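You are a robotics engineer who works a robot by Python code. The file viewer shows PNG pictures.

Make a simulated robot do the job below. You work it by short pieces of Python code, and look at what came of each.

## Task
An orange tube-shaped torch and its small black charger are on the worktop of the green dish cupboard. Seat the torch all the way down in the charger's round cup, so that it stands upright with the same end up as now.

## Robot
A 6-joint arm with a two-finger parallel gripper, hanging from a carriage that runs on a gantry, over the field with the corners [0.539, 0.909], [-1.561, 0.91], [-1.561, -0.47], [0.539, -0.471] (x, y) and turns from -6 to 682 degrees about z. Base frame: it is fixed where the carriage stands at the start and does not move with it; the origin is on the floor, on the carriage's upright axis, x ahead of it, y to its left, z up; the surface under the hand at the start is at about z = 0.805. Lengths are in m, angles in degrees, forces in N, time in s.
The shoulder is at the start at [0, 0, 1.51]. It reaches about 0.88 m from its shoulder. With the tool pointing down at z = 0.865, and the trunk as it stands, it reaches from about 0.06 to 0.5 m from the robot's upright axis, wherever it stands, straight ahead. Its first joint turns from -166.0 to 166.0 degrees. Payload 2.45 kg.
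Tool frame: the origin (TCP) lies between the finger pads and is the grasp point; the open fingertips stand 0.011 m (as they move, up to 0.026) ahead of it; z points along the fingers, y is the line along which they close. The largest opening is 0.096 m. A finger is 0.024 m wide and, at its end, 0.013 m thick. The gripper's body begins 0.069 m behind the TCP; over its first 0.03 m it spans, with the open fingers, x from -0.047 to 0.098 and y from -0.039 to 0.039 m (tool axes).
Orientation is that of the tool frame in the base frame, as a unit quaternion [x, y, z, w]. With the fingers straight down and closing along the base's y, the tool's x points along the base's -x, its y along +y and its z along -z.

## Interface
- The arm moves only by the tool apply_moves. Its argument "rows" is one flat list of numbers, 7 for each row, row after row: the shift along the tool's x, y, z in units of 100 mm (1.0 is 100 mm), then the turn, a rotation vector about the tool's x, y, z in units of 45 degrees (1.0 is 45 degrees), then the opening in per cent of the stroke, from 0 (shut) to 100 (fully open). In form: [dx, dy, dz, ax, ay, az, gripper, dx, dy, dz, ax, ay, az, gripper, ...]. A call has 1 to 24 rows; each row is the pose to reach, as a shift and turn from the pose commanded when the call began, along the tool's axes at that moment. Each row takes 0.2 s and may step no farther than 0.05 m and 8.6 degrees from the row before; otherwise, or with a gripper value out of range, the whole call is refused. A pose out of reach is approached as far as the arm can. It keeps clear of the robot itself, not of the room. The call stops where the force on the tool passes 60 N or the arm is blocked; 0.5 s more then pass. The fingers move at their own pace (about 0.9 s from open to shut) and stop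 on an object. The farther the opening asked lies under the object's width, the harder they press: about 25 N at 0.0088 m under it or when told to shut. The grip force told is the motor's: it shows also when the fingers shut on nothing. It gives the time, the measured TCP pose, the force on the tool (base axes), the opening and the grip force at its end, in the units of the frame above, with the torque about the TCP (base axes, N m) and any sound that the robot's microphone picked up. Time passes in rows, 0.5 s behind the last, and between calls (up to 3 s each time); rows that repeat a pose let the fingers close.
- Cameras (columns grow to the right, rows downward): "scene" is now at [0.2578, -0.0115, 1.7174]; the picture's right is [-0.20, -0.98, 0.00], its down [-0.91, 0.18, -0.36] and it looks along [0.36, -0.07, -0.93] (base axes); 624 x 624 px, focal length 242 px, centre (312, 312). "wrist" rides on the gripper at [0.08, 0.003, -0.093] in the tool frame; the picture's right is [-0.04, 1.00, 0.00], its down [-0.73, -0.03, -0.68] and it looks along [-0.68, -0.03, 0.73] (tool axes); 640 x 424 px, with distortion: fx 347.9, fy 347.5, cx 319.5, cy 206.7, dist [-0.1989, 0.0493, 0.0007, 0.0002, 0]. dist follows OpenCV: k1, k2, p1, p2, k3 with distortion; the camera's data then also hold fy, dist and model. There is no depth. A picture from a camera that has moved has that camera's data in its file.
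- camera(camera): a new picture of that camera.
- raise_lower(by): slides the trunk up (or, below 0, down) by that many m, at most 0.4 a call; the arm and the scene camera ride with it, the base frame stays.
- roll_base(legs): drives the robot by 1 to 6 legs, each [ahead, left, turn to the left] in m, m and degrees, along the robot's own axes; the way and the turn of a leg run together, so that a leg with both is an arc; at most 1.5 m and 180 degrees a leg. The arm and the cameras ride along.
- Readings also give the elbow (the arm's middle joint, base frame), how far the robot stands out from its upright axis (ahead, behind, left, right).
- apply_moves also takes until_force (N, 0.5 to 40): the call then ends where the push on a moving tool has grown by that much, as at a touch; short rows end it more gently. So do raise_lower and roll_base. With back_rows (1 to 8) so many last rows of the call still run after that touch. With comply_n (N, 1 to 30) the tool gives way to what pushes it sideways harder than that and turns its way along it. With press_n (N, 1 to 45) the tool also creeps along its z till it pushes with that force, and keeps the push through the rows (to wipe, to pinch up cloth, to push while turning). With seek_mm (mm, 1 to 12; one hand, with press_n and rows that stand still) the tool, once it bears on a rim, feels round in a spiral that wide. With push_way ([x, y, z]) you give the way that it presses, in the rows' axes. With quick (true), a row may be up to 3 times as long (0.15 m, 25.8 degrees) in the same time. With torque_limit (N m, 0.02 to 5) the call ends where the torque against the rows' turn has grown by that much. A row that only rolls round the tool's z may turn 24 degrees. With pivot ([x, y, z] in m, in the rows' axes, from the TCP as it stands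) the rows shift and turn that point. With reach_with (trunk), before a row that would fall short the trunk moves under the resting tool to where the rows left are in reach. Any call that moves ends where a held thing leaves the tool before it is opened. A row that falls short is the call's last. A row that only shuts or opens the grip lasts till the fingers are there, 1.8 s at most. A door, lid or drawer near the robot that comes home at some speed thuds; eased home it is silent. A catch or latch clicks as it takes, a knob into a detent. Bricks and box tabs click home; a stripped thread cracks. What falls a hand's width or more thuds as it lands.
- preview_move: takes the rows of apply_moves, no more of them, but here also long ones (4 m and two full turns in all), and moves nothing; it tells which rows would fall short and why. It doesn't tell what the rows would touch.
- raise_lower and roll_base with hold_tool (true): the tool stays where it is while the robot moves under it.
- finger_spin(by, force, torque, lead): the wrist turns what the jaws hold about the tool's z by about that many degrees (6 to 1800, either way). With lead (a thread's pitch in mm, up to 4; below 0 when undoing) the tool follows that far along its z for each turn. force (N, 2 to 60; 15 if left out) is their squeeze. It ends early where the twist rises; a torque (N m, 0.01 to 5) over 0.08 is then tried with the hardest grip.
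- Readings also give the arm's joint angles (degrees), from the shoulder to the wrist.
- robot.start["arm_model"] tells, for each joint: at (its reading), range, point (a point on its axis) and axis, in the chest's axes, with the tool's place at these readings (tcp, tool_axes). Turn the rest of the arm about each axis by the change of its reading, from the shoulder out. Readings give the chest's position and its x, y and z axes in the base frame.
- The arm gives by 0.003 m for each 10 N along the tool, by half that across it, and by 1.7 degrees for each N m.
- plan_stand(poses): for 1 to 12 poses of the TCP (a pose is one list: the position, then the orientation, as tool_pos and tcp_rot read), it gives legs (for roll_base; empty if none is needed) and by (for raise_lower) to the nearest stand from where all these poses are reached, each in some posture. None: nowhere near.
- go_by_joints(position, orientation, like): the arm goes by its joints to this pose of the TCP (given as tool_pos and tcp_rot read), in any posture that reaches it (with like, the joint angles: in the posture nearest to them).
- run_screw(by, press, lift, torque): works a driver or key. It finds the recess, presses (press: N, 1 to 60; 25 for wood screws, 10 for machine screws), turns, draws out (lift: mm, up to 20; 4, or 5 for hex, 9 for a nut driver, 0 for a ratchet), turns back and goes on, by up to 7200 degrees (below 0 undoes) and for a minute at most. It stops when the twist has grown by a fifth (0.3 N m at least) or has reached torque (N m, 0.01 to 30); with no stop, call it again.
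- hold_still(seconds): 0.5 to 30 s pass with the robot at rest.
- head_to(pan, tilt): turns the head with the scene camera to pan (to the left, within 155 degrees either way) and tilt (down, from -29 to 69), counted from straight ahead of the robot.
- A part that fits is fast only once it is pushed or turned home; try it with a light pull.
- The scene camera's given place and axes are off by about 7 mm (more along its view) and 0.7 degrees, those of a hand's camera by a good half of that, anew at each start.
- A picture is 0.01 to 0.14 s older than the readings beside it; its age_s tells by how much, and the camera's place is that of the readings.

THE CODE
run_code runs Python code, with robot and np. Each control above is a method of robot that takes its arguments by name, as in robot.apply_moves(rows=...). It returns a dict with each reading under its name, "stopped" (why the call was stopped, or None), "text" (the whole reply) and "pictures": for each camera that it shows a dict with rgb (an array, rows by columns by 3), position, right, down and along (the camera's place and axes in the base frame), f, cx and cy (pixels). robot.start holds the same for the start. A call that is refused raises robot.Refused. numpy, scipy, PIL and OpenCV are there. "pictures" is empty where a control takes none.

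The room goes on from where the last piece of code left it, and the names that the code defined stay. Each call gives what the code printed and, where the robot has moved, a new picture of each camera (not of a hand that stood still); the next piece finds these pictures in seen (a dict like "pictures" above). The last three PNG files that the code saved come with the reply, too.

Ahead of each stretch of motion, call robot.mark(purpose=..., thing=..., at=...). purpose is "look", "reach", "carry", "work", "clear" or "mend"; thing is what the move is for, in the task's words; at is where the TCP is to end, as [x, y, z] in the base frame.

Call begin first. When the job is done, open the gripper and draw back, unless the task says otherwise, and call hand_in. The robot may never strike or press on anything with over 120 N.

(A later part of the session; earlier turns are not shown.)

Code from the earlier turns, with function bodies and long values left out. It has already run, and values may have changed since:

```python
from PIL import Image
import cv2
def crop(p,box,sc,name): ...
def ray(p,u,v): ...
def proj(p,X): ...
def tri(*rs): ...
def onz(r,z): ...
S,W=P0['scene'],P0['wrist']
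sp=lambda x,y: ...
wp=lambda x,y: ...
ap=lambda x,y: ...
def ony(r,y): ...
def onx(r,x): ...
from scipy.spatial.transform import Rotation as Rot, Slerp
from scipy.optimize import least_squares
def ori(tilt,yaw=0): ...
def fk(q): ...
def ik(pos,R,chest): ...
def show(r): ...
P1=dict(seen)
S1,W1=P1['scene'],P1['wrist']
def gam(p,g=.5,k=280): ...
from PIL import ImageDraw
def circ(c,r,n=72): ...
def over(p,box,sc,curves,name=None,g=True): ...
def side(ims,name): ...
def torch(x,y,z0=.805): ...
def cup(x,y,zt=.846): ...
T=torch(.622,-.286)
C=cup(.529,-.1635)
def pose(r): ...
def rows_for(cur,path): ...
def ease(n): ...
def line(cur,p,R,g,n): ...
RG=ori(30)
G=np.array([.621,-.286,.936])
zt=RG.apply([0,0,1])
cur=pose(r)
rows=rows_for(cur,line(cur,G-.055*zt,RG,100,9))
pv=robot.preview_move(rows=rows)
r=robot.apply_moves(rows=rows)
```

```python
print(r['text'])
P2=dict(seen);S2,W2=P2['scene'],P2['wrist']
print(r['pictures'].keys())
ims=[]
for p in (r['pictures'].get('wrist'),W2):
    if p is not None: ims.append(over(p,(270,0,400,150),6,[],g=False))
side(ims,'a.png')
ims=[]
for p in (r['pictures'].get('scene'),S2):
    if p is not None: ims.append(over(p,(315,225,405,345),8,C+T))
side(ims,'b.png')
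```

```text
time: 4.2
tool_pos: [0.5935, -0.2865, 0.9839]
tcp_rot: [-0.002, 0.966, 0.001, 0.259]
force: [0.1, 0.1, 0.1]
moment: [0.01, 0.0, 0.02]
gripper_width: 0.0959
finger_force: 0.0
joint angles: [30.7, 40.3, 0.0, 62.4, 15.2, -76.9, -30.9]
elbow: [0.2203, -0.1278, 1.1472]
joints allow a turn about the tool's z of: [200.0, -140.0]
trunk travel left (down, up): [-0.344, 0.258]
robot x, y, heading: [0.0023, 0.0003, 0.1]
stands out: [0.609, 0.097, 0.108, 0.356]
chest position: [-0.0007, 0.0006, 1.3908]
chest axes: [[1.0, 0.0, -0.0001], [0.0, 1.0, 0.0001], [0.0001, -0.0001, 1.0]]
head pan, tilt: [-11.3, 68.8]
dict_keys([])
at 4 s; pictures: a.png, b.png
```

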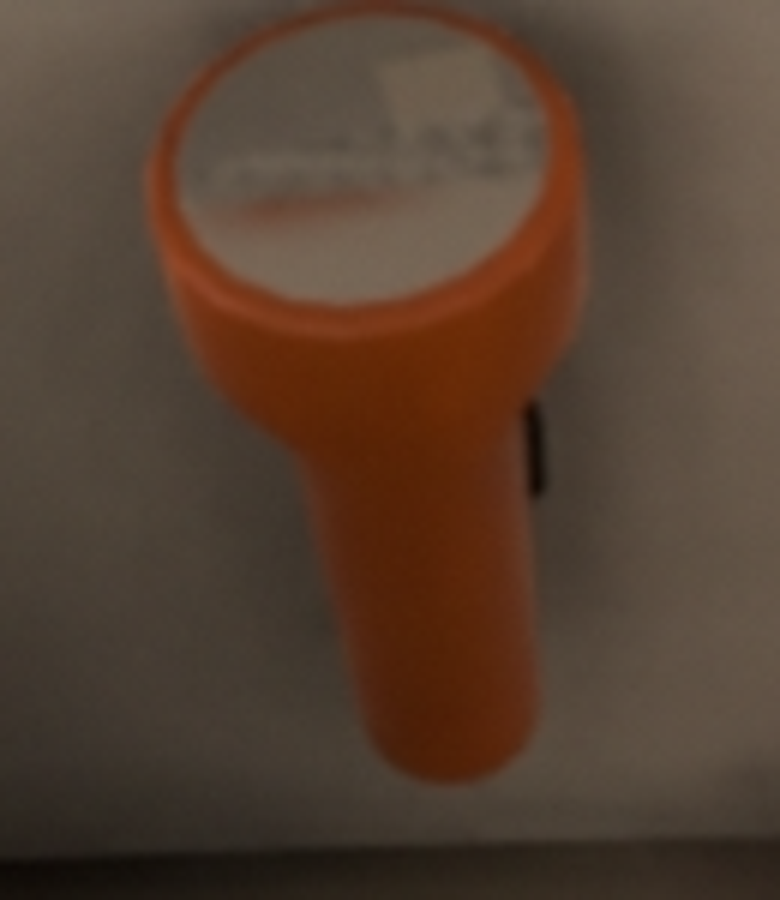

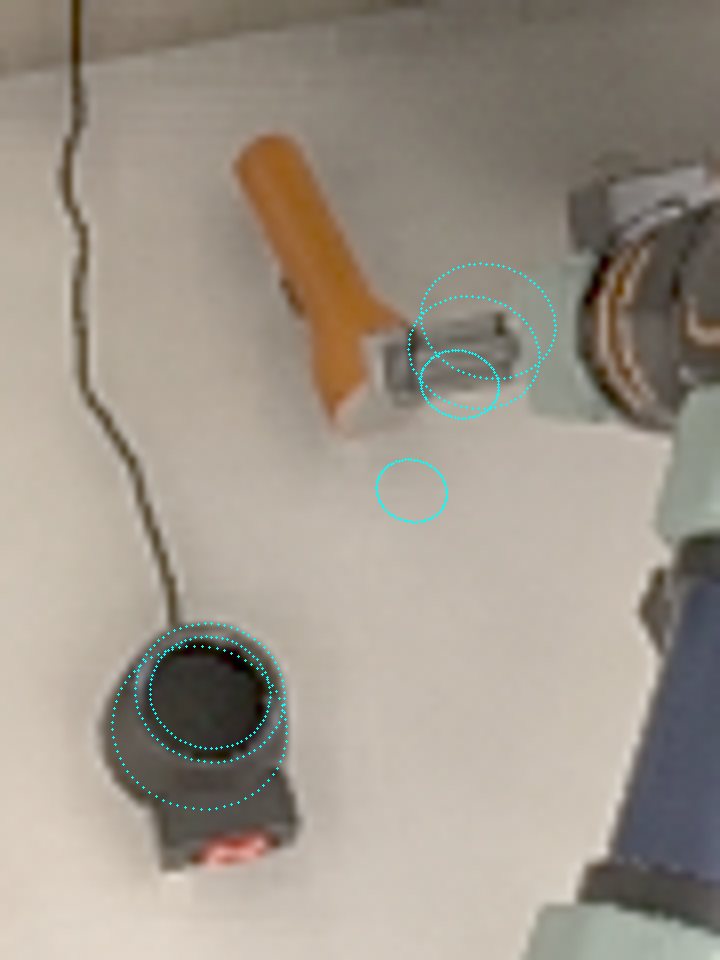

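```python
c1=robot.camera(camera='wrist');c2=robot.camera(camera='scene')
print(c1['text'][:200])
W3=c1['pictures']['wrist'];S3=c2['pictures']['scene']
def orange(p):
    a=p['rgb'].astype(float);return (a[...,0]-a[...,2])/(a.sum(2)+15)
def contour(p,box,th=.33,sc=4):
    o=orange(p)[box[1]:box[3],box[0]:box[2]]
    o=cv2.resize(o,None,fx=sc,fy=sc,interpolation=cv2.INTER_CUBIC)
    cs,_=cv2.findContours((o>th).astype('uint8'),cv2.RETR_EXTERNAL,cv2.CHAIN_APPROX_NONE)
    c=max(cs,key=cv2.contourArea)[:,0]
    return (c+.5)/sc-.5+np.array(box[:2])
for p in (W2,W3): print(contour(p,(270,0,400,150)).mean(0))
def tmodel(tail,a,prof,n=48):
    a=np.array(a)/np.linalg.norm(a);u=np.cross(a,[0,1,0.01]);u/=np.linalg.norm(u);v=np.cross(a,u)
    t=np.linspace(0,2*np.pi,n,endpoint=False)
    return [np.array(tail)+a*h+r*(np.outer(np.cos(t),u)+np.outer(np.sin(t),v)) for h,r in prof]
def sdist(p,rings,pts):
    uv=[proj(p,R) for R in rings];D=[]
    for i in range(len(uv)-1):
        h=cv2.convexHull(np.vstack(uv[i:i+2]).astype('float32'))
        D.append([-cv2.pointPolygonTest(h,(float(x),float(y)),True) for x,y in pts])
    return np.min(D,0)
k0=contour(W,(270,130,350,250))[::12];k1=contour(W1,(265,190,350,330))[::12];k1=k1[k1[:,1]<315]
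k3=contour(W3,(270,0,400,150))[::12];k3=k3[k3[:,1]>1.5]
ks0=contour(S,(350,270,385,310),.3)[::6];ks1=contour(S1,(355,250,392,296),.3)[::6]
ks3=contour(S3,(335,235,372,285),.3)[::5];ks3=ks3[(ks3[:,1]<264)|((ks3[:,0]<356)&(ks3[:,1]<276))]
def unpack(x):
    prof=[(0,x[3]),(x[5],x[3]),(x[6],x[4]),(x[7],x[4])]
    sl=np.arctan((x[4]-x[3])/x[6]);yaw=x[10]
    a=np.array([-np.cos(sl)*np.cos(yaw),-np.cos(sl)*np.sin(yaw),np.sin(sl)])
    tail=np.array([x[8],x[9],x[2]+x[3]*np.cos(sl)])
    return prof,tail,a
def res(x):
    prof,tail,a=unpack(x)
    U=tmodel(x[:3],[0,0,1],prof);L=tmodel(tail,a,prof)
    return np.r_[sdist(W,U,k0),sdist(W1,U,k1),sdist(W3,L,k3),.5*sdist(S,U,ks0),.5*sdist(S1,U,ks1),.5*sdist(S3,L,ks3)]
f=least_squares(res,[.621,-.286,.805,.016,.026,.095,.12,.143,.80,-.26,.15],diff_step=1e-3,loss='soft_l1',x_scale=.01)
print(f.x.round(4),np.std(f.fun))
prof,tail,ax=unpack(f.x);print(tail,ax,np.degrees(f.x[10]),'head mid',tail+ax*(prof[2][0]+prof[3][0])/2)
L=tmodel(tail,ax,prof)
side([over(W3,(270,0,400,150),6,L),over(S3,(330,230,380,290),12,L)],'a.png')
```

```text
taken
[335.60807292  59.30338542]
[336.90471246  59.38857827]
[ 0.6232 -0.2865  0.8006  0.0145  0.0238  0.0883  0.1206  0.1499  0.8137
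 -0.2627  0.1036] 4.060767171221487
[ 0.81367769 -0.26266811  0.81511651] [-0.99169429 -0.10312398  0.07686274] 5.936717291325623 head mid [ 0.67955323 -0.2766154   0.82551203]
at 4 s; pictures: a.png
```

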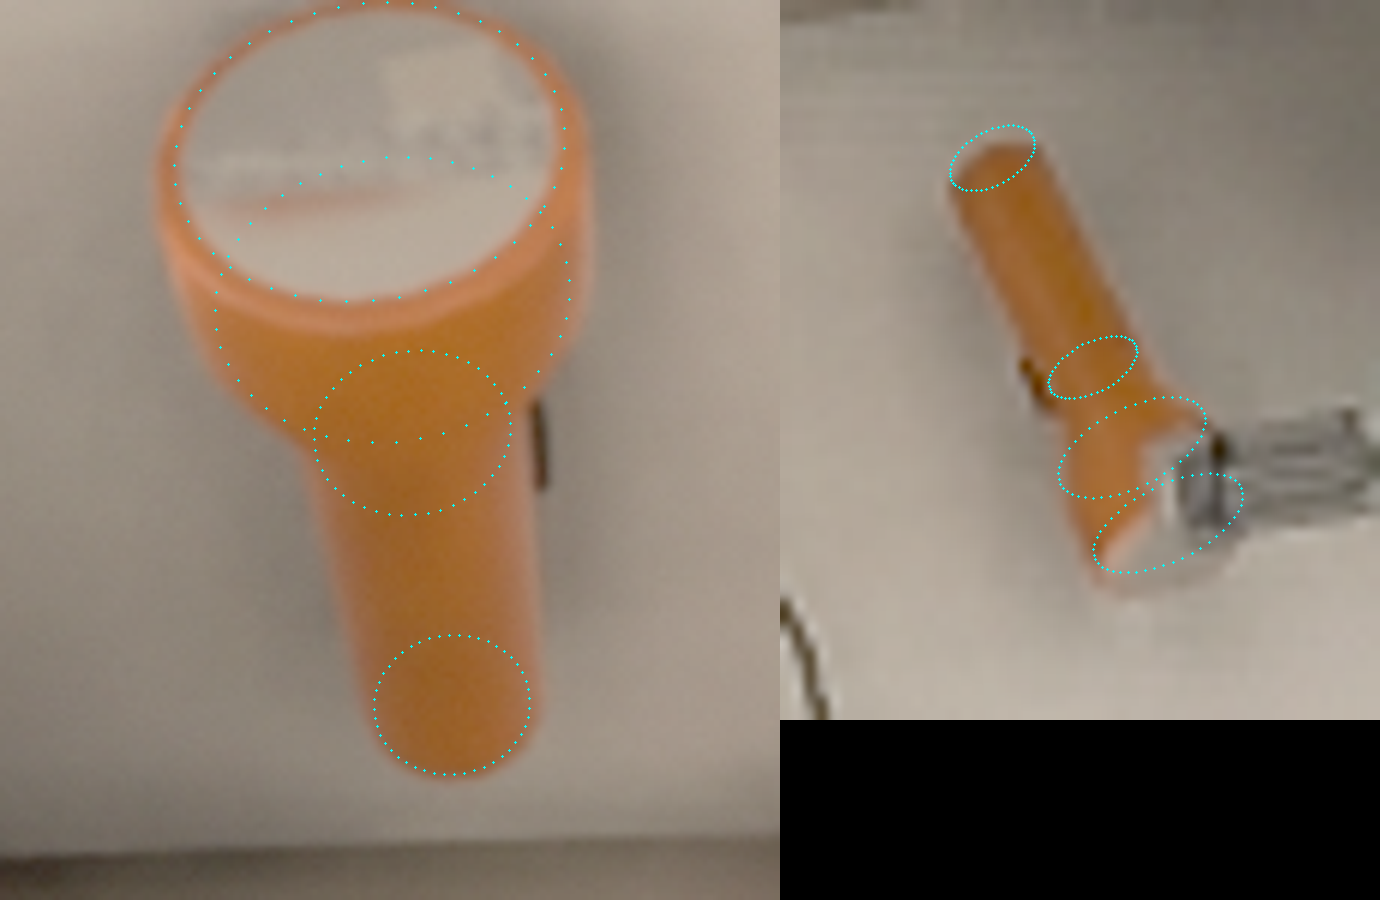

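```python
def contour(p,box,th=.22,sc=4):
    o=orange(p)[box[1]:box[3],box[0]:box[2]]
    o=cv2.resize(o,None,fx=sc,fy=sc,interpolation=cv2.INTER_CUBIC)
    cs,_=cv2.findContours((o>th).astype('uint8'),cv2.RETR_EXTERNAL,cv2.CHAIN_APPROX_NONE)
    c=max(cs,key=cv2.contourArea)[:,0]
    return (c+.5)/sc-.5+np.array(box[:2])
print(orange(W3)[100,320:365].round(2)); print(W3['rgb'][100,320:365,1])
print(orange(W1)[240,285:330].round(2)); print(W1['rgb'][240,285:330,1])
for i in range(4):
    c1=robot.camera(camera='wrist');W3=c1['pictures']['wrist']
    m=orange(W3)[:150,270:400]>.3;print({k:v for k,v in c1.items() if k!='pictures'},np.argwhere(m).mean(0))
m=orange(W2)[:150,270:400]>.3;print(np.argwhere(m).mean(0))
```

```text
[0.1  0.1  0.1  0.12 0.14 0.19 0.25 0.31 0.36 0.41 0.44 0.46 0.49 0.52
 0.52 0.52 0.53 0.53 0.55 0.55 0.56 0.55 0.55 0.56 0.56 0.55 0.55 0.55
 0.54 0.51 0.5  0.49 0.48 0.47 0.44 0.4  0.36 0.33 0.28 0.23 0.19 0.14
 0.12 0.11 0.11]
[50 49 48 46 45 45 44 41 38 36 34 34 32 31 31 32 31 32 32 32 31 32 33 32
 33 34 34 34 33 35 36 37 37 37 39 42 46 48 54 55 53 53 55 56 57]
[0.09 0.09 0.09 0.1  0.1  0.11 0.15 0.22 0.28 0.35 0.4  0.43 0.44 0.45
 0.47 0.47 0.47 0.48 0.48 0.47 0.47 0.47 0.47 0.48 0.48 0.47 0.47 0.47
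 0.47 0.47 0.47 0.45 0.44 0.44 0.43 0.42 0.4  0.36 0.29 0.21 0.15 0.12
 0.1  0.09 0.09]
[93 93 93 93 92 91 91 88 81 73 65 62 61 59 56 54 53 52 50 50 48 47 46 45
 45 45 44 44 44 42 42 43 44 45 45 47 47 51 58 71 80 86 86 86 85]
{'stopped': None, 'text': 'taken', 'taken': ''} [73.72057175 68.51373318]
{'stopped': None, 'text': 'taken', 'taken': ''} [73.73769575 68.62975391]
{'stopped': None, 'text': 'taken', 'taken': ''} [73.75160659 68.59821179]
{'stopped': None, 'text': 'taken', 'taken': ''} [73.69865697 68.58365976]
[74.72009029 67.81715576]
at 4 s; pictures: none, as the robot has not moved
```

```python
S3=robot.camera(camera='scene')['pictures']['scene']
def contour(p,box,th=.24,sc=4,hullrows=None):
    o=orange(p)[box[1]:box[3],box[0]:box[2]]
    o=cv2.resize(o,None,fx=sc,fy=sc,interpolation=cv2.INTER_CUBIC)
    m=(o>th).astype('uint8')
    if hullrows:
        n=(hullrows-box[1])*sc;cv2.fillConvexPoly(m,cv2.convexHull(np.argwhere(m[:n])[:,::-1].astype('int32')),1)
    cs,_=cv2.findContours(m,cv2.RETR_EXTERNAL,cv2.CHAIN_APPROX_NONE)
    c=max(cs,key=cv2.contourArea)[:,0]
    return (c+.5)/sc-.5+np.array(box[:2])
k0=contour(W,(270,130,350,250))[::12];k1=contour(W1,(265,190,350,330))[::12];k1=k1[k1[:,1]<315]
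k3=contour(W3,(270,0,400,150),hullrows=55)[::12];k3=k3[k3[:,1]>1.5]
ks0=contour(S,(350,270,385,310),.22,hullrows=286)[::6];ks1=contour(S1,(355,250,392,296),.22,hullrows=268)[::6]
ks3=contour(S3,(335,235,372,285),.24)[::5];ks3=ks3[(ks3[:,1]<264)|((ks3[:,0]<355)&(ks3[:,1]<276))]
f=least_squares(res,[.621,-.286,.805,.016,.026,.095,.12,.143,.80,-.26,.15],diff_step=1e-3,loss='soft_l1',x_scale=.01)
print(f.x.round(4),np.std(f.fun))
prof,tail,ax=unpack(f.x);HM=tail+ax*(prof[2][0]+prof[3][0])/2;print(tail,ax,np.degrees(f.x[10]),'head mid',HM)
L=tmodel(tail,ax,prof)
side([over(W3,(270,0,400,150),6,L),over(S3,(330,230,380,290),12,L)],'a.png')
def ikq(pos,R,chest,q0):
    def f(q):
        p,Rr,_=fk(q)
        return np.r_[(p+chest-pos)*10,Rot.from_matrix(Rr@R.as_matrix().T).as_rotvec(),q[2]]
    r=least_squares(f,q0);return r.x,r.cost,fk(r.x)[2][[3,5]]+chest
qn=r['joint angles'];yaw=np.degrees(f.x[10])
for chest in ([.12,0,1.39],[.15,-.1,1.39],[.1,0,1.3],[.1,-.15,1.3]):
  chest=np.array(chest)
  for th in (22,30):
    Rg=ori(th,yaw)
    print(chest,th,'grasp',[np.round(v,2).tolist() for v in ikq(HM,Rg,chest,qn)])
    up=Rot.align_vectors([[0,0,1]],[ax])[0]
    for psi in (-90,-60,-30,0,30,60):
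        Rp=Rot.from_euler('z',psi-180-yaw,degrees=True)*up*Rg
        q,c,pts=ikq(np.array([.529,-.163,.945]),Rp,chest,[20,20,0,80,0,-60,180]);q[6]=(q[6]+180)%360-180
        print('    ',psi,q.round(0),round(c,5),pts.round(2).tolist())
```

```text
[ 0.6233 -0.2864  0.8015  0.016   0.0264  0.092   0.1221  0.1449  0.8079
 -0.2626  0.108 ] 0.6211606997599054
[ 0.80791645 -0.26262213  0.8174886 ] [-0.99064519 -0.10737612  0.08421686] 6.186144534726797 head mid [ 0.67568194 -0.27695504  0.82873013]
[0.12 0.   1.39] 22 grasp [[31.13, 45.09, 0.0, 26.27, 16.17, -54.65, -44.78], 0.0, [[0.36, -0.14, 1.17], [0.59, -0.29, 1.03]]]
     -90 [ -5.  11.   0.  85. -64. -97. -93.] 0.0 [[0.22, 0.01, 1.05], [0.53, 0.03, 1.04]]
     -60 [  -2.   -5.    0.  104.  -57.  -69. -112.] 0.0 [[0.12, 0.0, 1.03], [0.43, 0.01, 1.04]]
     -30 [  15.  -16.    0.  113.  -22.  -38. -155.] 0.0 [[0.06, 0.02, 1.04], [0.36, -0.06, 1.04]]
     0 [ 38. -12.   0. 111.  45. -51. 129.] 0.0 [[0.09, 0.02, 1.04], [0.33, -0.16, 1.04]]
     30 [ 48.   2.  -0.  96.  61. -83. 103.] 0.0 [[0.15, -0.04, 1.04], [0.36, -0.26, 1.04]]
     60 [  47.   19.   -0.   73.   63. -106.   84.] 0.0 [[0.22, -0.11, 1.07], [0.43, -0.33, 1.04]]
[0.12 0.   1.39] 30 grasp [[32.95, 37.9, -0.0, 37.4, 23.12, -53.5, -49.43], 0.0, [[0.33, -0.13, 1.13], [0.57, -0.29, 1.02]]]
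     -90 [ -3.  11.   0.  90. -56. -98. -98.] 0.0 [[0.22, 0.0, 1.05], [0.53, 0.02, 1.07]]
     -60 [   1.   -4.    0.  107.  -47.  -74. -120.] 0.0 [[0.13, -0.0, 1.03], [0.44, -0.01, 1.07]]
     -30 [  16.  -13.    0.  116.  -15.  -50. -162.] 0.0 [[0.08, 0.01, 1.04], [0.37, -0.07, 1.07]]
     0 [ 36. -10.  -0. 114.  34. -59. 139.] 0.0 [[0.1, 0.01, 1.04], [0.35, -0.16, 1.07]]
     30 [ 45.   3.   0. 100.  53. -86. 109.] 0.0 [[0.16, -0.04, 1.04], [0.37, -0.25, 1.07]]
     60 [  45.   18.   -0.   80.   56. -107.   88.] 0.0 [[0.22, -0.1, 1.07], [0.44, -0.32, 1.07]]
[ 0.15 -0.1   1.39] 22 grasp [[22.75, 24.16, 0.0, 63.71, 11.21, -68.77, -31.25], 0.0, [[0.31, -0.17, 1.08], [0.59, -0.29, 1.03]]]
     -90 [ -20.   10.    0.   87.  -64. -110.  -87.] 0.0 [[0.24, -0.07, 1.05], [0.53, 0.03, 1.04]]
     -60 [ -21.   -7.   -0.  106.  -62.  -86. -102.] 0.0 [[0.14, -0.1, 1.03], [0.43, 0.01, 1.04]]
     -30 [ -10.  -21.    0.  118.  -47.  -51. -125.] 0.0 [[0.06, -0.12, 1.05], [0.36, -0.06, 1.04]]
     0 [ 19. -25.   0. 120.  29. -37. 147.] 0.0 [[0.04, -0.06, 1.05], [0.33, -0.16, 1.04]]
     30 [ 38. -13.  -0. 111.  59. -75. 108.] 0.0 [[0.12, -0.07, 1.04], [0.36, -0.26, 1.04]]
     60 [  40.    4.   -0.   94.   64. -102.   93.] 0.0 [[0.2, -0.14, 1.04], [0.43, -0.33, 1.04]]
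[ 0.15 -0.1   1.39] 30 grasp [[24.44, 19.79, -0.0, 67.91, 16.72, -62.32, -35.09], 0.0, [[0.29, -0.16, 1.07], [0.57, -0.29, 1.02]]]
     -90 [ -17.    9.   -0.   92.  -57. -111.  -90.] 0.0 [[0.24, -0.07, 1.05], [0.53, 0.02, 1.07]]
     -60 [ -18.   -6.   -0.  110.  -53.  -88. -108.] 0.0 [[0.15, -0.1, 1.03], [0.44, -0.01, 1.07]]
     -30 [  -7.  -19.    0.  121.  -36.  -59. -136.] 0.0 [[0.07, -0.11, 1.04], [0.37, -0.07, 1.07]]
     0 [ 18. -22.   0. 123.  19. -49. 157.] 0.0 [[0.06, -0.07, 1.05], [0.35, -0.16, 1.07]]
     30 [ 35. -11.   0. 115.  49. -78. 116.] 0.0 [[0.12, -0.08, 1.04], [0.37, -0.25, 1.07]]
     60 [  37.    4.   -0.   99.   57. -103.   97.] 0.0 [[0.2, -0.14, 1.04], [0.44, -0.32, 1.07]]
[0.1 0.  1.3] 22 grasp [[30.09, 42.3, 0.0, 49.2, 13.34, -73.88, -38.01], 0.0, [[0.33, -0.13, 1.06], [0.59, -0.29, 1.03]]]
     -90 [  -5.   16.   -0.   95.  -66. -103. -107.] 0.0 [[0.23, 0.01, 0.97], [0.53, 0.03, 1.04]]
     -60 [  -1.    1.   -0.  115.  -53.  -79. -126.] 0.0 [[0.14, 0.0, 0.95], [0.43, 0.01, 1.04]]
     -30 [  14.  -10.   -0.  126.  -18.  -55. -162.] 0.0 [[0.08, 0.01, 0.94], [0.36, -0.06, 1.04]]
     0 [ 35.  -7.   0. 123.  35. -63. 144.] 0.0 [[0.09, 0.0, 0.94], [0.33, -0.16, 1.04]]
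     30 [ 45.   6.  -0. 108.  60. -89. 118.] 0.0 [[0.15, -0.05, 0.95], [0.36, -0.26, 1.04]]
     60 [  45.   22.    0.   85.   67. -111.  100.] 0.0 [[0.22, -0.12, 0.99], [0.43, -0.33, 1.04]]
[0.1 0.  1.3] 30 grasp [[31.81, 37.03, -0.0, 56.31, 19.13, -69.95, -40.87], 0.0, [[0.31, -0.13, 1.04], [0.57, -0.29, 1.02]]]
     -90 [  -3.   17.   -0.   98.  -59. -106. -110.] 0.0 [[0.24, 0.01, 0.97], [0.53, 0.02, 1.07]]
     -60 [   1.    3.   -0.  117.  -45.  -86. -132.] 0.0 [[0.16, -0.0, 0.95], [0.44, -0.01, 1.07]]
     -30 [  15.   -6.   -0.  127.  -13.  -68. -166.] 0.0 [[0.1, -0.0, 0.94], [0.37, -0.07, 1.07]]
     0 [ 33.  -3.  -0. 124.  28. -73. 151.] 0.0 [[0.11, -0.01, 0.94], [0.35, -0.16, 1.07]]
     30 [ 43.   9.   0. 111.  52. -94. 123.] 0.0 [[0.16, -0.06, 0.96], [0.37, -0.25, 1.07]]
     60 [  43.   23.   -0.   90.   60. -113.  102.] 0.0 [[0.22, -0.12, 0.99], [0.44, -0.32, 1.07]]
[ 0.1  -0.15  1.3 ] 22 grasp [[15.4, 29.56, 0.0, 71.81, 8.03, -80.86, -21.43], 0.0, [[0.3, -0.2, 1.01], [0.59, -0.29, 1.03]]]
     -90 [ -23.   22.    0.   86.  -69. -118.  -97.] 0.0 [[0.25, -0.08, 0.99], [0.53, 0.03, 1.04]]
     -60 [ -26.    6.    0.  108.  -64.  -97. -114.] 0.0 [[0.17, -0.12, 0.95], [0.43, 0.01, 1.04]]
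     -30 [ -18.   -9.   -0.  125.  -45.  -70. -134.] 0.0 [[0.08, -0.16, 0.94], [0.36, -0.06, 1.04]]
     0 [  3. -15.   0. 131.   4. -52. 176.] 0.0 [[0.04, -0.15, 0.95], [0.33, -0.16, 1.04]]
     30 [ 23.  -7.  -0. 123.  48. -74. 131.] 0.0 [[0.09, -0.15, 0.94], [0.36, -0.26, 1.04]]
     60 [  29.    8.    0.  106.   65. -100.  112.] 0.0 [[0.17, -0.19, 0.95], [0.43, -0.33, 1.04]]
[ 0.1  -0.15  1.3 ] 30 grasp [[16.61, 24.67, -0.0, 77.26, 11.61, -74.21, -23.2], 0.0, [[0.27, -0.2, 0.99], [0.57, -0.29, 1.02]]]
     -90 [ -22.   22.   -0.   91.  -62. -120.  -99.] 0.0 [[0.26, -0.09, 0.99], [0.53, 0.02, 1.07]]
     -60 [ -23.    8.   -0.  111.  -56. -101. -118.] 0.0 [[0.18, -0.12, 0.95], [0.44, -0.01, 1.07]]
     -30 [ -16.   -5.    0.  127.  -37.  -79. -141.] 0.0 [[0.1, -0.15, 0.94], [0.37, -0.07, 1.07]]
     0 [  3. -11.   0. 132.   3. -66. 177.] 0.0 [[0.07, -0.15, 0.95], [0.35, -0.16, 1.07]]
     30 [ 21.  -4.  -0. 125.  40. -82. 138.] 0.0 [[0.11, -0.15, 0.94], [0.37, -0.25, 1.07]]
     60 [  27.   10.   -0.  109.   57. -104.  116.] 0.0 [[0.18, -0.19, 0.96], [0.44, -0.32, 1.07]]
at 4 s; pictures: a.png
```

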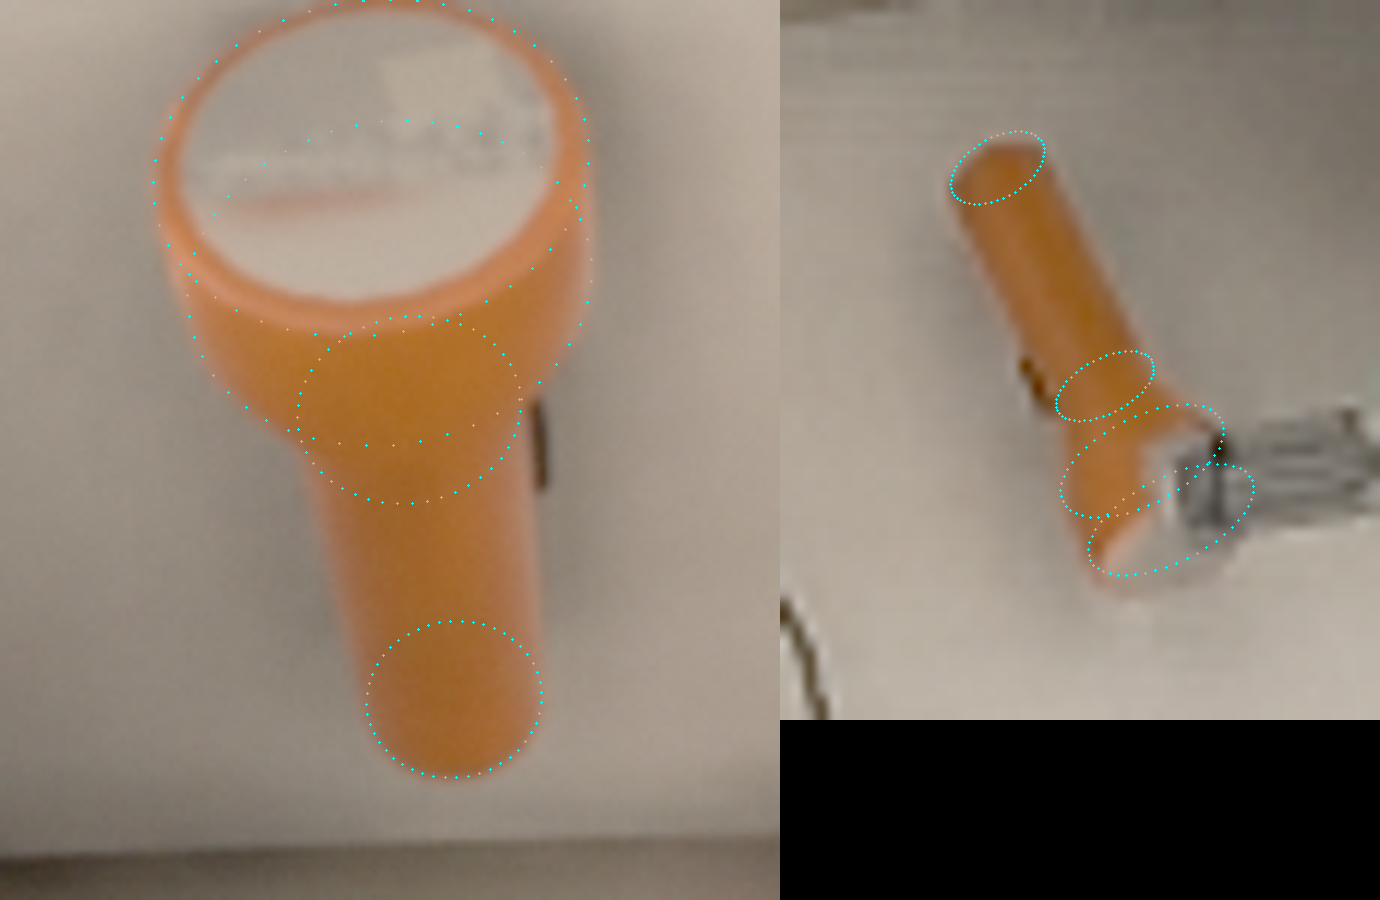

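```python
RG=ori(20,yaw);zt=RG.apply([0,0,1]);G=HM+[0,0,.002]-.007*zt
robot.mark(purpose='mend',thing='orange torch, fallen on its side',at=G.tolist())
r=robot.roll_base(legs=[[.18,0,0]],hold_tool=True);show(r)
if r['stopped'] is None:
    cur=pose(r)
    path=line(cur,G-.04*zt,RG,100,7)
    pv=robot.preview_move(rows=rows_for(cur,path+[(G,RG,100)]));print(pv['text'])
    if 'every row is in reach' in pv['text']:
        r=robot.apply_moves(rows=rows_for(cur,path));show(r)
```

```text
{'stopped': None, 'time': 8.5, 'tool_pos': [0.5942, -0.2855, 0.9831], 'tcp_rot': [-0.002, 0.966, 0.001, 0.259], 'force': [-0.2, -0.3, 0.2], 'moment': [0.01, 0.02, -0.03], 'gripper_width': 0.0959, 'finger_force': 0.0, 'joint angles': [43.5, 16.0, 0.0, 102.9, 20.2, -95.8, -37.4], 'elbow': [0.2766, -0.0921, 1.0568], 'trunk travel left (down, up)': [-0.344, 0.258], 'robot x, y, heading': [0.1793, -0.0016, -0.2], 'chest position': [0.1809, -0.0012, 1.3918]}
every row is in reach
{'stopped': None, 'time': 10.2, 'tool_pos': [0.6596, -0.2779, 0.8765], 'tcp_rot': [-0.053, 0.983, 0.007, 0.174], 'force': [0.5, 0.6, 0.0], 'moment': [0.0, -0.01, -0.04], 'gripper_width': 0.0959, 'finger_force': 0.1, 'joint angles': [35.5, 26.2, 0.0, 69.7, 13.2, -80.6, -42.0], 'elbow': [0.3314, -0.1105, 1.0889], "joints allow a turn about the tool's z of": [210.0, -130.0], 'trunk travel left (down, up)': [-0.344, 0.258], 'robot x, y, heading': [0.1792, -0.0016, -0.2], 'chest position': [0.1807, -0.0011, 1.3918]}
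at 10 s; pictures: scene, wrist
```

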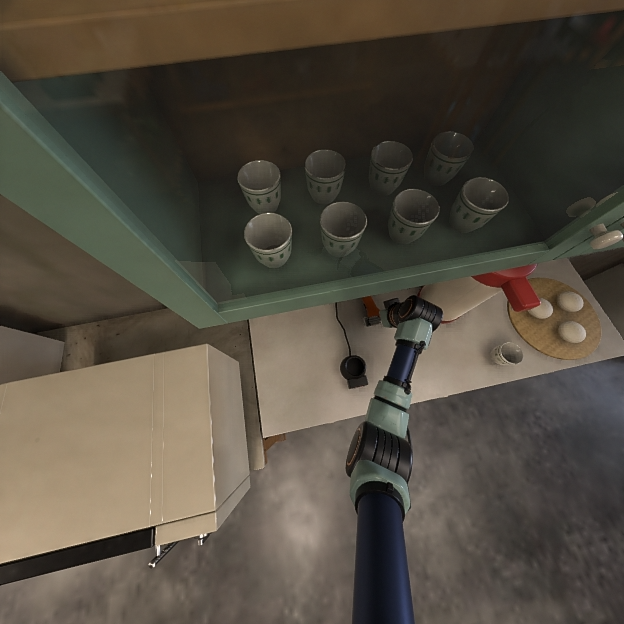

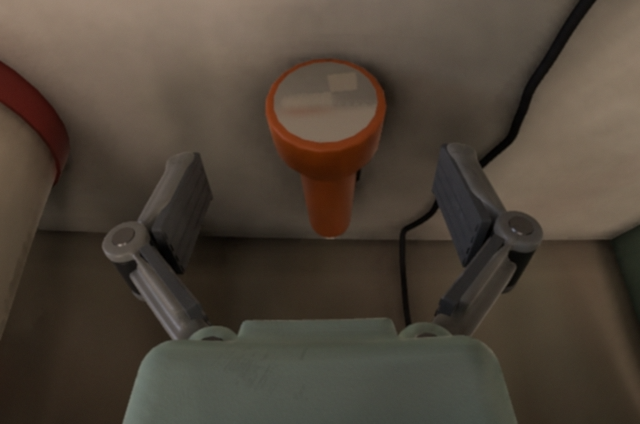

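```python
W4,S4=seen['wrist'],seen['scene'];cur=pose(r);cmd=(G-.04*zt,RG)
k4=contour(W4,(250,45,400,250),hullrows=145)[::16]
def lying(x,xy,yw):
    sl=np.arctan((x[4]-x[3])/x[6])
    return np.array([xy[0],xy[1],x[2]+x[3]*np.cos(sl)]),np.array([-np.cos(sl)*np.cos(yw),-np.cos(sl)*np.sin(yw),np.sin(sl)])
def res2(x):
    prof,_,_=unpack(x);t,a=lying(x,x[11:13],x[13])
    return np.r_[res(x),sdist(W4,tmodel(t,a,prof),k4)]
f2=least_squares(res2,np.r_[f.x,f.x[8:11]],diff_step=1e-3,loss='soft_l1',x_scale=.01)
print(f2.x.round(4),np.std(f2.fun))
prof=unpack(f2.x)[0];tail,ax=lying(f2.x,f2.x[11:13],f2.x[13]);HM2=tail+ax*(prof[2][0]+prof[3][0])/2
print(HM2,np.degrees(f2.x[13]),'in tool',cur[1].inv().apply(HM2-cur[0]))
def intool(p,cur,u,v,y):
    o,d=ray(p,u,v);o=cur[1].inv().apply(o-cur[0]);d=cur[1].inv().apply(d);return (o+d*(y-o[1])/d[1]).round(4)
for u,v,y in((199,153,-.048),(213,196,-.048),(442,145,.048),(433,190,.048)):print(intool(W4,cur,u,v,y))
over(W4,(160,40,490,280),4,tmodel(tail,ax,prof),'a.png')
over(S4,(325,285,400,395),9,tmodel(tail,ax,prof)+C,'b.png');
```

```text
[ 0.626  -0.2866  0.7976  0.0162  0.0267  0.0915  0.1252  0.1464  0.8131
 -0.2623  0.108   0.8093 -0.2609  0.1056] 0.7132246096052436
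[ 0.67472485 -0.27514005  0.82506635] 6.050311621026307 in tool [0.00323849 0.00137137 0.05356706]
[ 0.0091 -0.048   0.0182]
[-0.0135 -0.048   0.0187]
[0.004  0.048  0.0253]
[-0.0193  0.048   0.0245]
at 10 s; pictures: a.png, b.png
```

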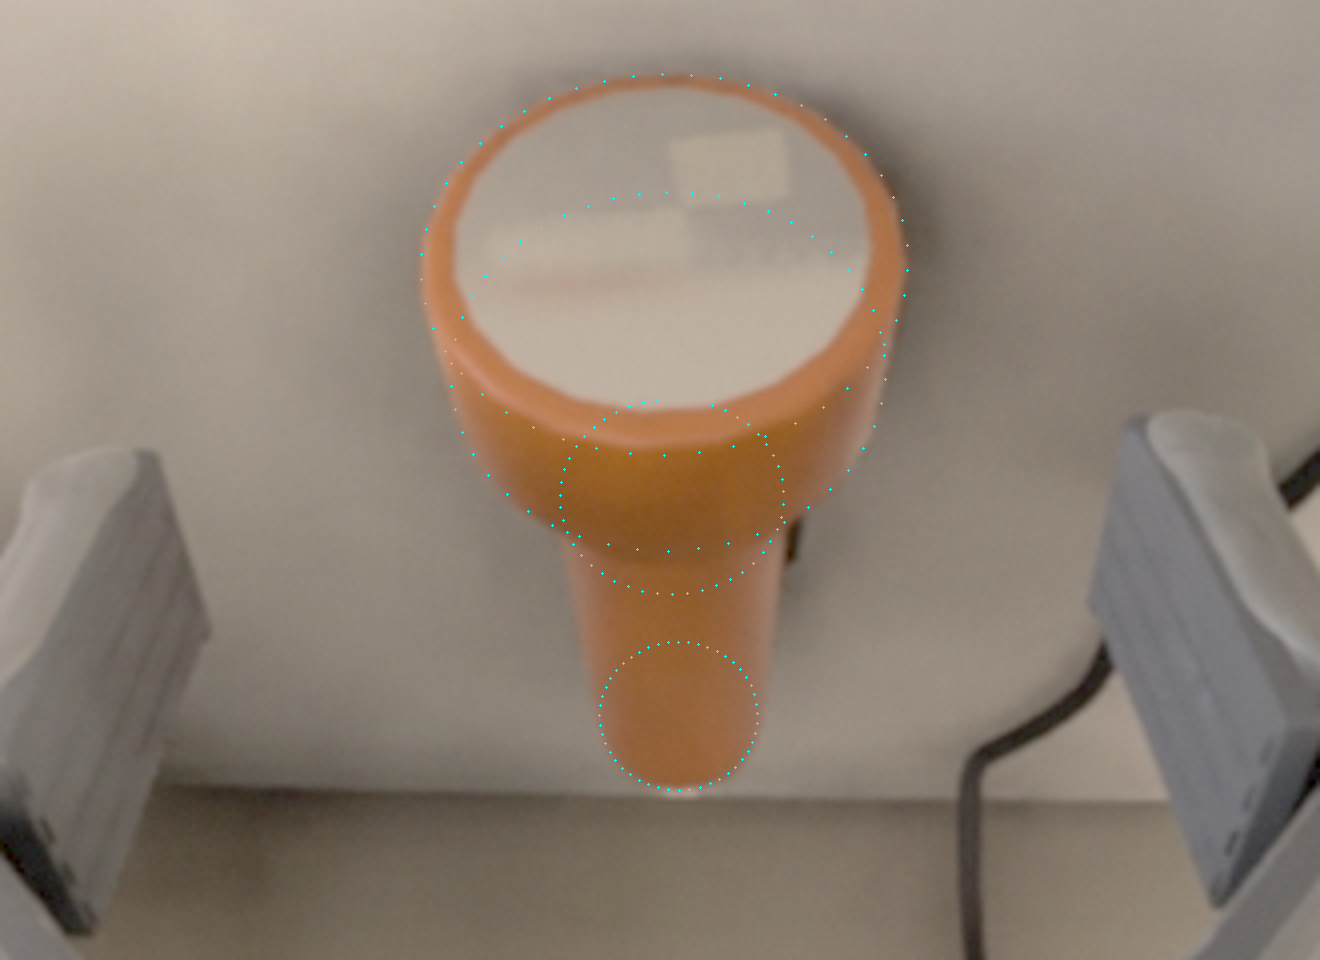

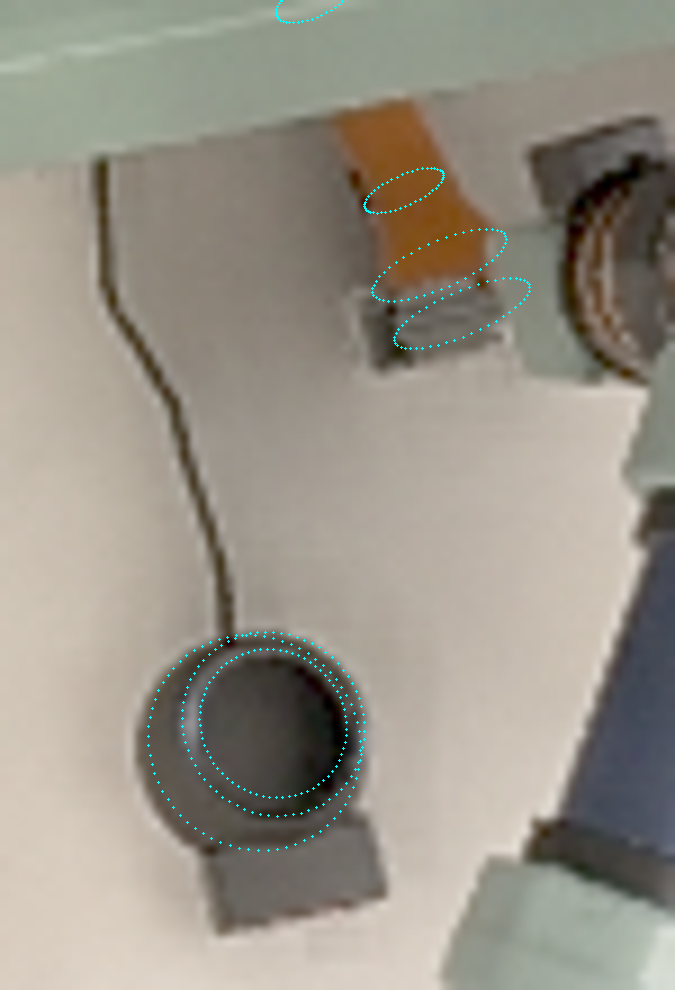

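```python
def corr(p,c):
    B=np.stack([p['right'],p['down'],p['along']],1);q=dict(p)
    q['position']=np.array(p['position'])+B@c[:3]
    B2=B@Rot.from_rotvec(c[3:6]).as_matrix();q['right'],q['down'],q['along']=B2.T
    return q
tips=np.array([[.012,-.048,.011],[-.012,-.048,.011],[.012,.048,.011],[-.012,.048,.011]])
tipuv=np.array([(155,453),(210,636),(1130,421),(1089,606)])/4-.5+[160,40]
cur4=cur
# cup inner-rim points picked from the enlarged pictures
rim0=np.array([(480,438),(560,462),(610,520),(625,590),(600,670),(540,735),(430,768),(340,745),(282,680),(268,610),(300,520),(380,458)])/8-.5+[360,25]
rim1=(np.array([(1180,497),(1260,510),(1100,507),(1020,540),(960,595),(925,660),(920,715),(945,780),(1010,828)])-[665,0])/7-.5+[380,65]
def cdist(p,c,rad,pts):
    h=proj(p,circ(c,rad,120)).astype('float32')
    return np.array([cv2.pointPolygonTest(h,(float(x),float(y)),True) for x,y in pts])
def res3(x):
    cw,cs=x[14:20],x[20:26]
    prof,t3,a3=unpack(x);t4,a4=lying(x,x[11:13],x[13])
    U=tmodel(x[:3],[0,0,1],prof);L=tmodel(t3,a3,prof)
    w=lambda p:corr(p,cw);sc=lambda p:corr(p,cs)
    cc=x[26:29]
    return np.r_[.4*np.r_[sdist(w(W),U,k0),sdist(w(W1),U,k1),sdist(w(W3),L,k3),sdist(w(W4),tmodel(t4,a4,prof),k4),
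        sdist(sc(S),U,ks0),sdist(sc(S1),U,ks1),sdist(sc(S3),L,ks3)],
        cdist(w(W),cc,x[29],rim0),cdist(w(W1),cc,x[29],rim1),
        2*(proj(sc(S),cc)[0]-[300+301/8-.5,240+667/8-.5]),2*(proj(sc(S4),cc)[0]-[325+277/9-.5,285+730/9-.5]),
        .5*(proj(w(W4),cur4[0]+cur4[1].apply(tips))-tipuv).ravel(),
        cw[:3]/[.003,.003,.006],cw[3:]/.007,cs[:3]/[.005,.005,.01],cs[3:]/.012,(x[2]-.805)/.003]
def numjac(fn,h=2e-4):
    def J(x):
        return np.stack([(fn(x+h*e)-fn(x-h*e))/(2*h) for e in np.eye(len(x))],1)
    return J
f3=least_squares(res3,np.r_[f2.x,np.zeros(12),.529,-.1635,.846,.025],jac=numjac(res3),x_scale=.01,max_nfev=25)
x=f3.x;np.set_printoptions(suppress=True)
print(x[:14].round(4));print('wrist',x[14:20].round(4),'scene',x[20:26].round(4),'cup',x[26:].round(4));print(f3.fun[-25:].round(2))
CW,CS,CUP=x[14:20],x[20:26],x[26:29]
prof=unpack(x)[0];tail,ax=lying(x,x[11:13],x[13]);HM2=tail+ax*(prof[2][0]+prof[3][0])/2
print(HM2,np.degrees(x[13]),'in tool',cur[1].inv().apply(HM2-cur[0]))
```

```text
[ 0.6233 -0.2859  0.8045  0.0163  0.0267  0.0915  0.1251  0.1464  0.8028
 -0.2618  0.1058  0.8018 -0.2604  0.1038]
wrist [ 0.0023  0.0034 -0.0105  0.0021 -0.0045 -0.0038] scene [-0.0016 -0.0012 -0.0031  0.0011  0.0001  0.0051] cup [ 0.5277 -0.1614  0.8484  0.0261]
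[ 0.27  0.7  -0.46 -0.28 -0.2   0.14  0.09 -0.08  0.14 -0.03  0.25  0.36
  0.76  1.14 -1.74  0.29 -0.64 -0.55 -0.32 -0.23 -0.31  0.09  0.01  0.43
 -0.16]
[ 0.66724472 -0.27437024  0.83199289] 5.947894090867957 in tool [0.00776902 0.00290242 0.04453091]
at 10 s; pictures: none, as the robot has not moved
```

```python
G=HM2+[.0005,0,0]-.006*zt
robot.mark(purpose='reach',thing='orange torch',at=G.tolist())
path=line(cur,G,RG,100,4)
path=[(p,R,g) for (p,R,_),g in zip(path,(96,90,84,78))]+[(G,RG,0)]
r=robot.apply_moves(rows=rows_for(cur,path));show(r)
```

```text
{'stopped': None, 'time': 12.4, 'tool_pos': [0.6662, -0.2767, 0.836], 'tcp_rot': [-0.052, 0.984, 0.013, 0.172], 'force': [-0.4, 0.2, 0.3], 'moment': [0.0, 0.01, 0.01], 'gripper_width': 0.0531, 'finger_force': 24.9, 'joint angles': [34.9, 28.1, 0.0, 59.3, 13.8, -72.9, -43.3], 'elbow': [0.3427, -0.1139, 1.0966], "joints allow a turn about the tool's z of": [210.0, -130.0], 'trunk travel left (down, up)': [-0.344, 0.258], 'robot x, y, heading': [0.1792, -0.0016, -0.2], 'chest position': [0.1806, -0.0012, 1.3918]}
at 12 s; pictures: scene, wrist
```

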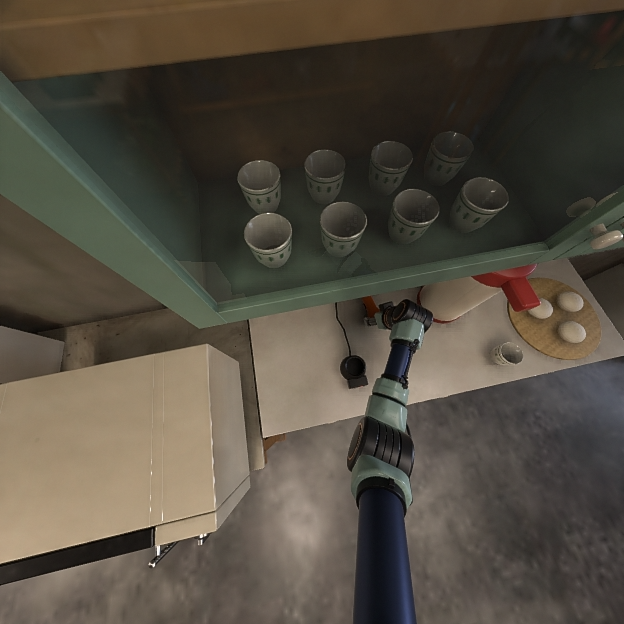

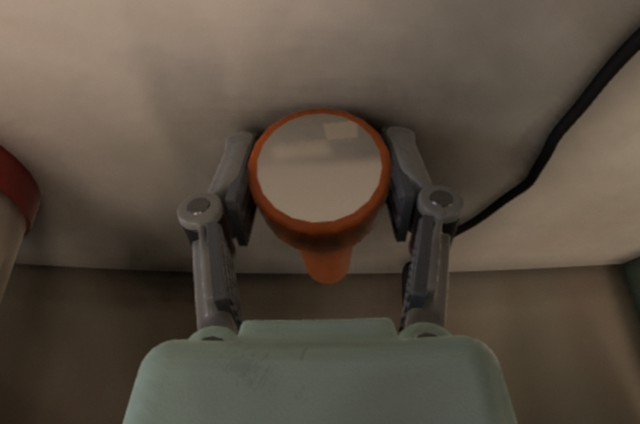

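```python
def inhand(p,cur,x0=None,name='a.png'):
    p=corr(p,CW)
    k=contour(p,(235,95,405,315),hullrows=205)[::16]
    def mk(x):
        a=np.array([np.cos(x[3])*np.cos(x[4]),np.sin(x[4]),-np.sin(x[3])*np.cos(x[4])])
        t=x[:3]-a*(prof[2][0]+prof[3][0])/2
        return t,a,tmodel(cur[0]+cur[1].apply(t),cur[1].apply(a),prof)
    fn=lambda x:sdist(p,mk(x)[2],k)
    f=least_squares(fn,[0,0,.006,.43,0] if x0 is None else x0,jac=numjac(fn),x_scale=[.01,.01,.01,.1,.1],loss='soft_l1',max_nfev=30)
    t,a,M=mk(f.x)
    print('head',f.x[:3].round(4),'angles',np.degrees(f.x[3:]).round(2),'tail',t.round(4),'rms',f.fun.std().round(2))
    return f.x,t,a,M,p
cur=pose(r);W5=seen['wrist']
xh,tT,aT,M,p=inhand(W5,cur);over(p,(200,90,440,320),4,M,'a.png')
print('axis world',cur[1].apply(aT),'tail world',cur[0]+cur[1].apply(tT))
def upright(R,aT,psi):
    R1=Rot.align_vectors([[0,0,1]],[R.apply(aT)])[0]*R
    z=R1.apply([0,0,1]);return Rot.from_euler('z',np.radians(psi)-np.arctan2(z[1],z[0]))*R1
RP=upright(cur[1],aT,-65)
HOV=np.array([CUP[0],CUP[1],CUP[2]+.025])-RP.apply(tT)
print(HOV,np.degrees((cur[1].inv()*RP).magnitude()))
def carry(n=23):
    sl=Slerp([0,1],Rot.concatenate([cur[1],RP]));out=[]
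    B=[cur[0],cur[0]+[-.01,0,.14],HOV+[.04,-.04,.01],HOV]
    v=np.interp(np.arange(1,n+1),[0,2,5,n-3,n+.5],[0,0,1,1,0]);s=np.cumsum(v)/v.sum()
    v=np.interp(np.arange(1,n+1),[0,3,n-6,n+1],[0,1,1,0]);u=np.cumsum(v)/v.sum()
    for t,ss in zip(u,s):
        out.append(((1-t)**3*B[0]+3*t*(1-t)**2*B[1]+3*t*t*(1-t)*B[2]+t**3*B[3],sl(min(ss,1)),0))
    return out
path=carry();q=r['joint angles'];ch=np.array(r['chest position']);last=cur[1]
for pp,R,_ in path:
    q,c,pts=ikq(pp,R,ch,q)
    print(pp.round(3),'tail',(pp+R.apply(tT)).round(3),'cam',(pp+R.apply([.1,0,-.09])).round(2),'wr',pts[1].round(2),q.round(0),round(np.degrees((last.inv()*R).magnitude()),1));last=R
print(robot.preview_move(rows=rows_for(cur,path))['text'])
```

```text
head [0.0004 0.001  0.0052] angles [24.1  -0.05] tail [-0.1235  0.0011  0.0606] rms 1.93
axis world [-0.9914051  -0.10785995  0.07404166] tail world [ 0.8020793  -0.26090826  0.82095244]
[ 0.52647712 -0.15652177  1.01097479] 129.77060354694905
[ 0.666 -0.277  0.843] tail [ 0.801 -0.261  0.828] cam [ 0.54 -0.29  0.89] wr [ 0.59 -0.29  1.05] [ 35.  28.   0.  61.  14. -74. -43.] 0.0
[ 0.664 -0.276  0.857] tail [ 0.8   -0.26   0.842] cam [ 0.54 -0.29  0.91] wr [ 0.59 -0.29  1.07] [ 35.  27.   0.  65.  14. -77. -42.] 0.0
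[ 0.661 -0.274  0.877] tail [ 0.796 -0.255  0.86 ] cam [ 0.54 -0.29  0.93] wr [ 0.59 -0.28  1.09] [ 34.  26.   0.  70.  12. -82. -42.] 2.4
[ 0.656 -0.271  0.895] tail [ 0.789 -0.246  0.873] cam [ 0.54 -0.29  0.95] wr [ 0.59 -0.27  1.11] [ 33.  25.   0.  75.   9. -86. -44.] 4.7
[ 0.65  -0.267  0.912] tail [ 0.78  -0.233  0.881] cam [ 0.53 -0.29  0.98] wr [ 0.59 -0.25  1.13] [ 31.  25.  -0.  80.   4. -90. -48.] 7.1
[ 0.644 -0.262  0.928] tail [ 0.769 -0.221  0.887] cam [ 0.53 -0.29  1.  ] wr [ 0.6  -0.23  1.14] [ 29.  24.  -0.  84.  -0. -94. -52.] 7.1
[ 0.637 -0.257  0.941] tail [ 0.756 -0.209  0.892] cam [ 0.53 -0.29  1.02] wr [ 0.6  -0.22  1.16] [ 27.  23.   0.  88.  -5. -97. -56.] 7.1
[ 0.629 -0.25   0.954] tail [ 0.742 -0.197  0.895] cam [ 0.53 -0.28  1.04] wr [ 0.59 -0.19  1.17] [ 25.  22.   0.  92.  -9. -99. -61.] 7.1
[ 0.621 -0.243  0.965] tail [ 0.726 -0.186  0.897] cam [ 0.53 -0.28  1.06] wr [ 0.59 -0.17  1.17] [  23.   20.   -0.   96.  -14. -101.  -66.] 7.1
[ 0.612 -0.236  0.975] tail [ 0.709 -0.177  0.898] cam [ 0.53 -0.27  1.08] wr [ 0.58 -0.15  1.18] [  20.   18.   -0.  100.  -19. -102.  -71.] 7.1
[ 0.603 -0.228  0.984] tail [ 0.692 -0.168  0.898] cam [ 0.53 -0.26  1.09] wr [ 0.58 -0.13  1.18] [  18.   16.   -0.  103.  -23. -103.  -76.] 7.1
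[ 0.594 -0.219  0.991] tail [ 0.674 -0.16   0.896] cam [ 0.52 -0.25  1.1 ] wr [ 0.57 -0.11  1.18] [  15.   14.   -0.  107.  -28. -103.  -81.] 7.1
[ 0.584 -0.211  0.998] tail [ 0.655 -0.154  0.894] cam [ 0.52 -0.23  1.11] wr [ 0.56 -0.09  1.18] [  13.   12.    0.  110.  -32. -102.  -86.] 7.1
[ 0.575 -0.203  1.003] tail [ 0.636 -0.148  0.892] cam [ 0.52 -0.22  1.12] wr [ 0.55 -0.07  1.17] [  10.    9.   -0.  112.  -37. -101.  -91.] 7.1
[ 0.566 -0.194  1.007] tail [ 0.618 -0.145  0.889] cam [ 0.52 -0.21  1.13] wr [ 0.53 -0.05  1.17] [   7.    6.    0.  115.  -41. -100.  -95.] 7.1
[ 0.557 -0.186  1.01 ] tail [ 0.599 -0.142  0.886] cam [ 0.51 -0.19  1.14] wr [ 0.52 -0.03  1.16] [  5.   3.   0. 117. -44. -98. -99.] 7.1
[ 0.549 -0.178  1.011] tail [ 0.582 -0.142  0.883] cam [ 0.51 -0.18  1.14] wr [ 0.5  -0.01  1.15] [   2.    0.    0.  118.  -48.  -96. -102.] 7.1
[ 0.542 -0.171  1.012] tail [ 0.566 -0.143  0.88 ] cam [ 0.51 -0.16  1.14] wr [0.49 0.   1.14] [  -0.   -3.   -0.  119.  -51.  -93. -106.] 7.1
[ 0.536 -0.166  1.012] tail [ 0.553 -0.147  0.877] cam [ 0.51 -0.15  1.14] wr [0.47 0.01 1.13] [  -3.   -6.    0.  120.  -55.  -90. -109.] 7.1
[ 0.532 -0.162  1.012] tail [ 0.542 -0.153  0.875] cam [ 0.51 -0.14  1.14] wr [0.46 0.02 1.12] [  -4.   -8.    0.  120.  -57.  -86. -112.] 7.1
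[ 0.529 -0.159  1.012] tail [ 0.534 -0.158  0.874] cam [ 0.51 -0.13  1.14] wr [0.45 0.02 1.11] [  -5.  -10.   -0.  121.  -59.  -84. -114.] 5.1
[ 0.527 -0.157  1.011] tail [ 0.529 -0.161  0.874] cam [ 0.51 -0.12  1.14] wr [0.44 0.03 1.1 ] [  -6.  -12.    0.  121.  -60.  -82. -115.] 3.0
[ 0.526 -0.157  1.011] tail [ 0.528 -0.161  0.873] cam [ 0.51 -0.12  1.14] wr [0.44 0.03 1.1 ] [  -6.  -12.   -0.  121.  -61.  -82. -115.] 1.0
every row is in reach
at 12 s; pictures: scene, wrist, a.png
```

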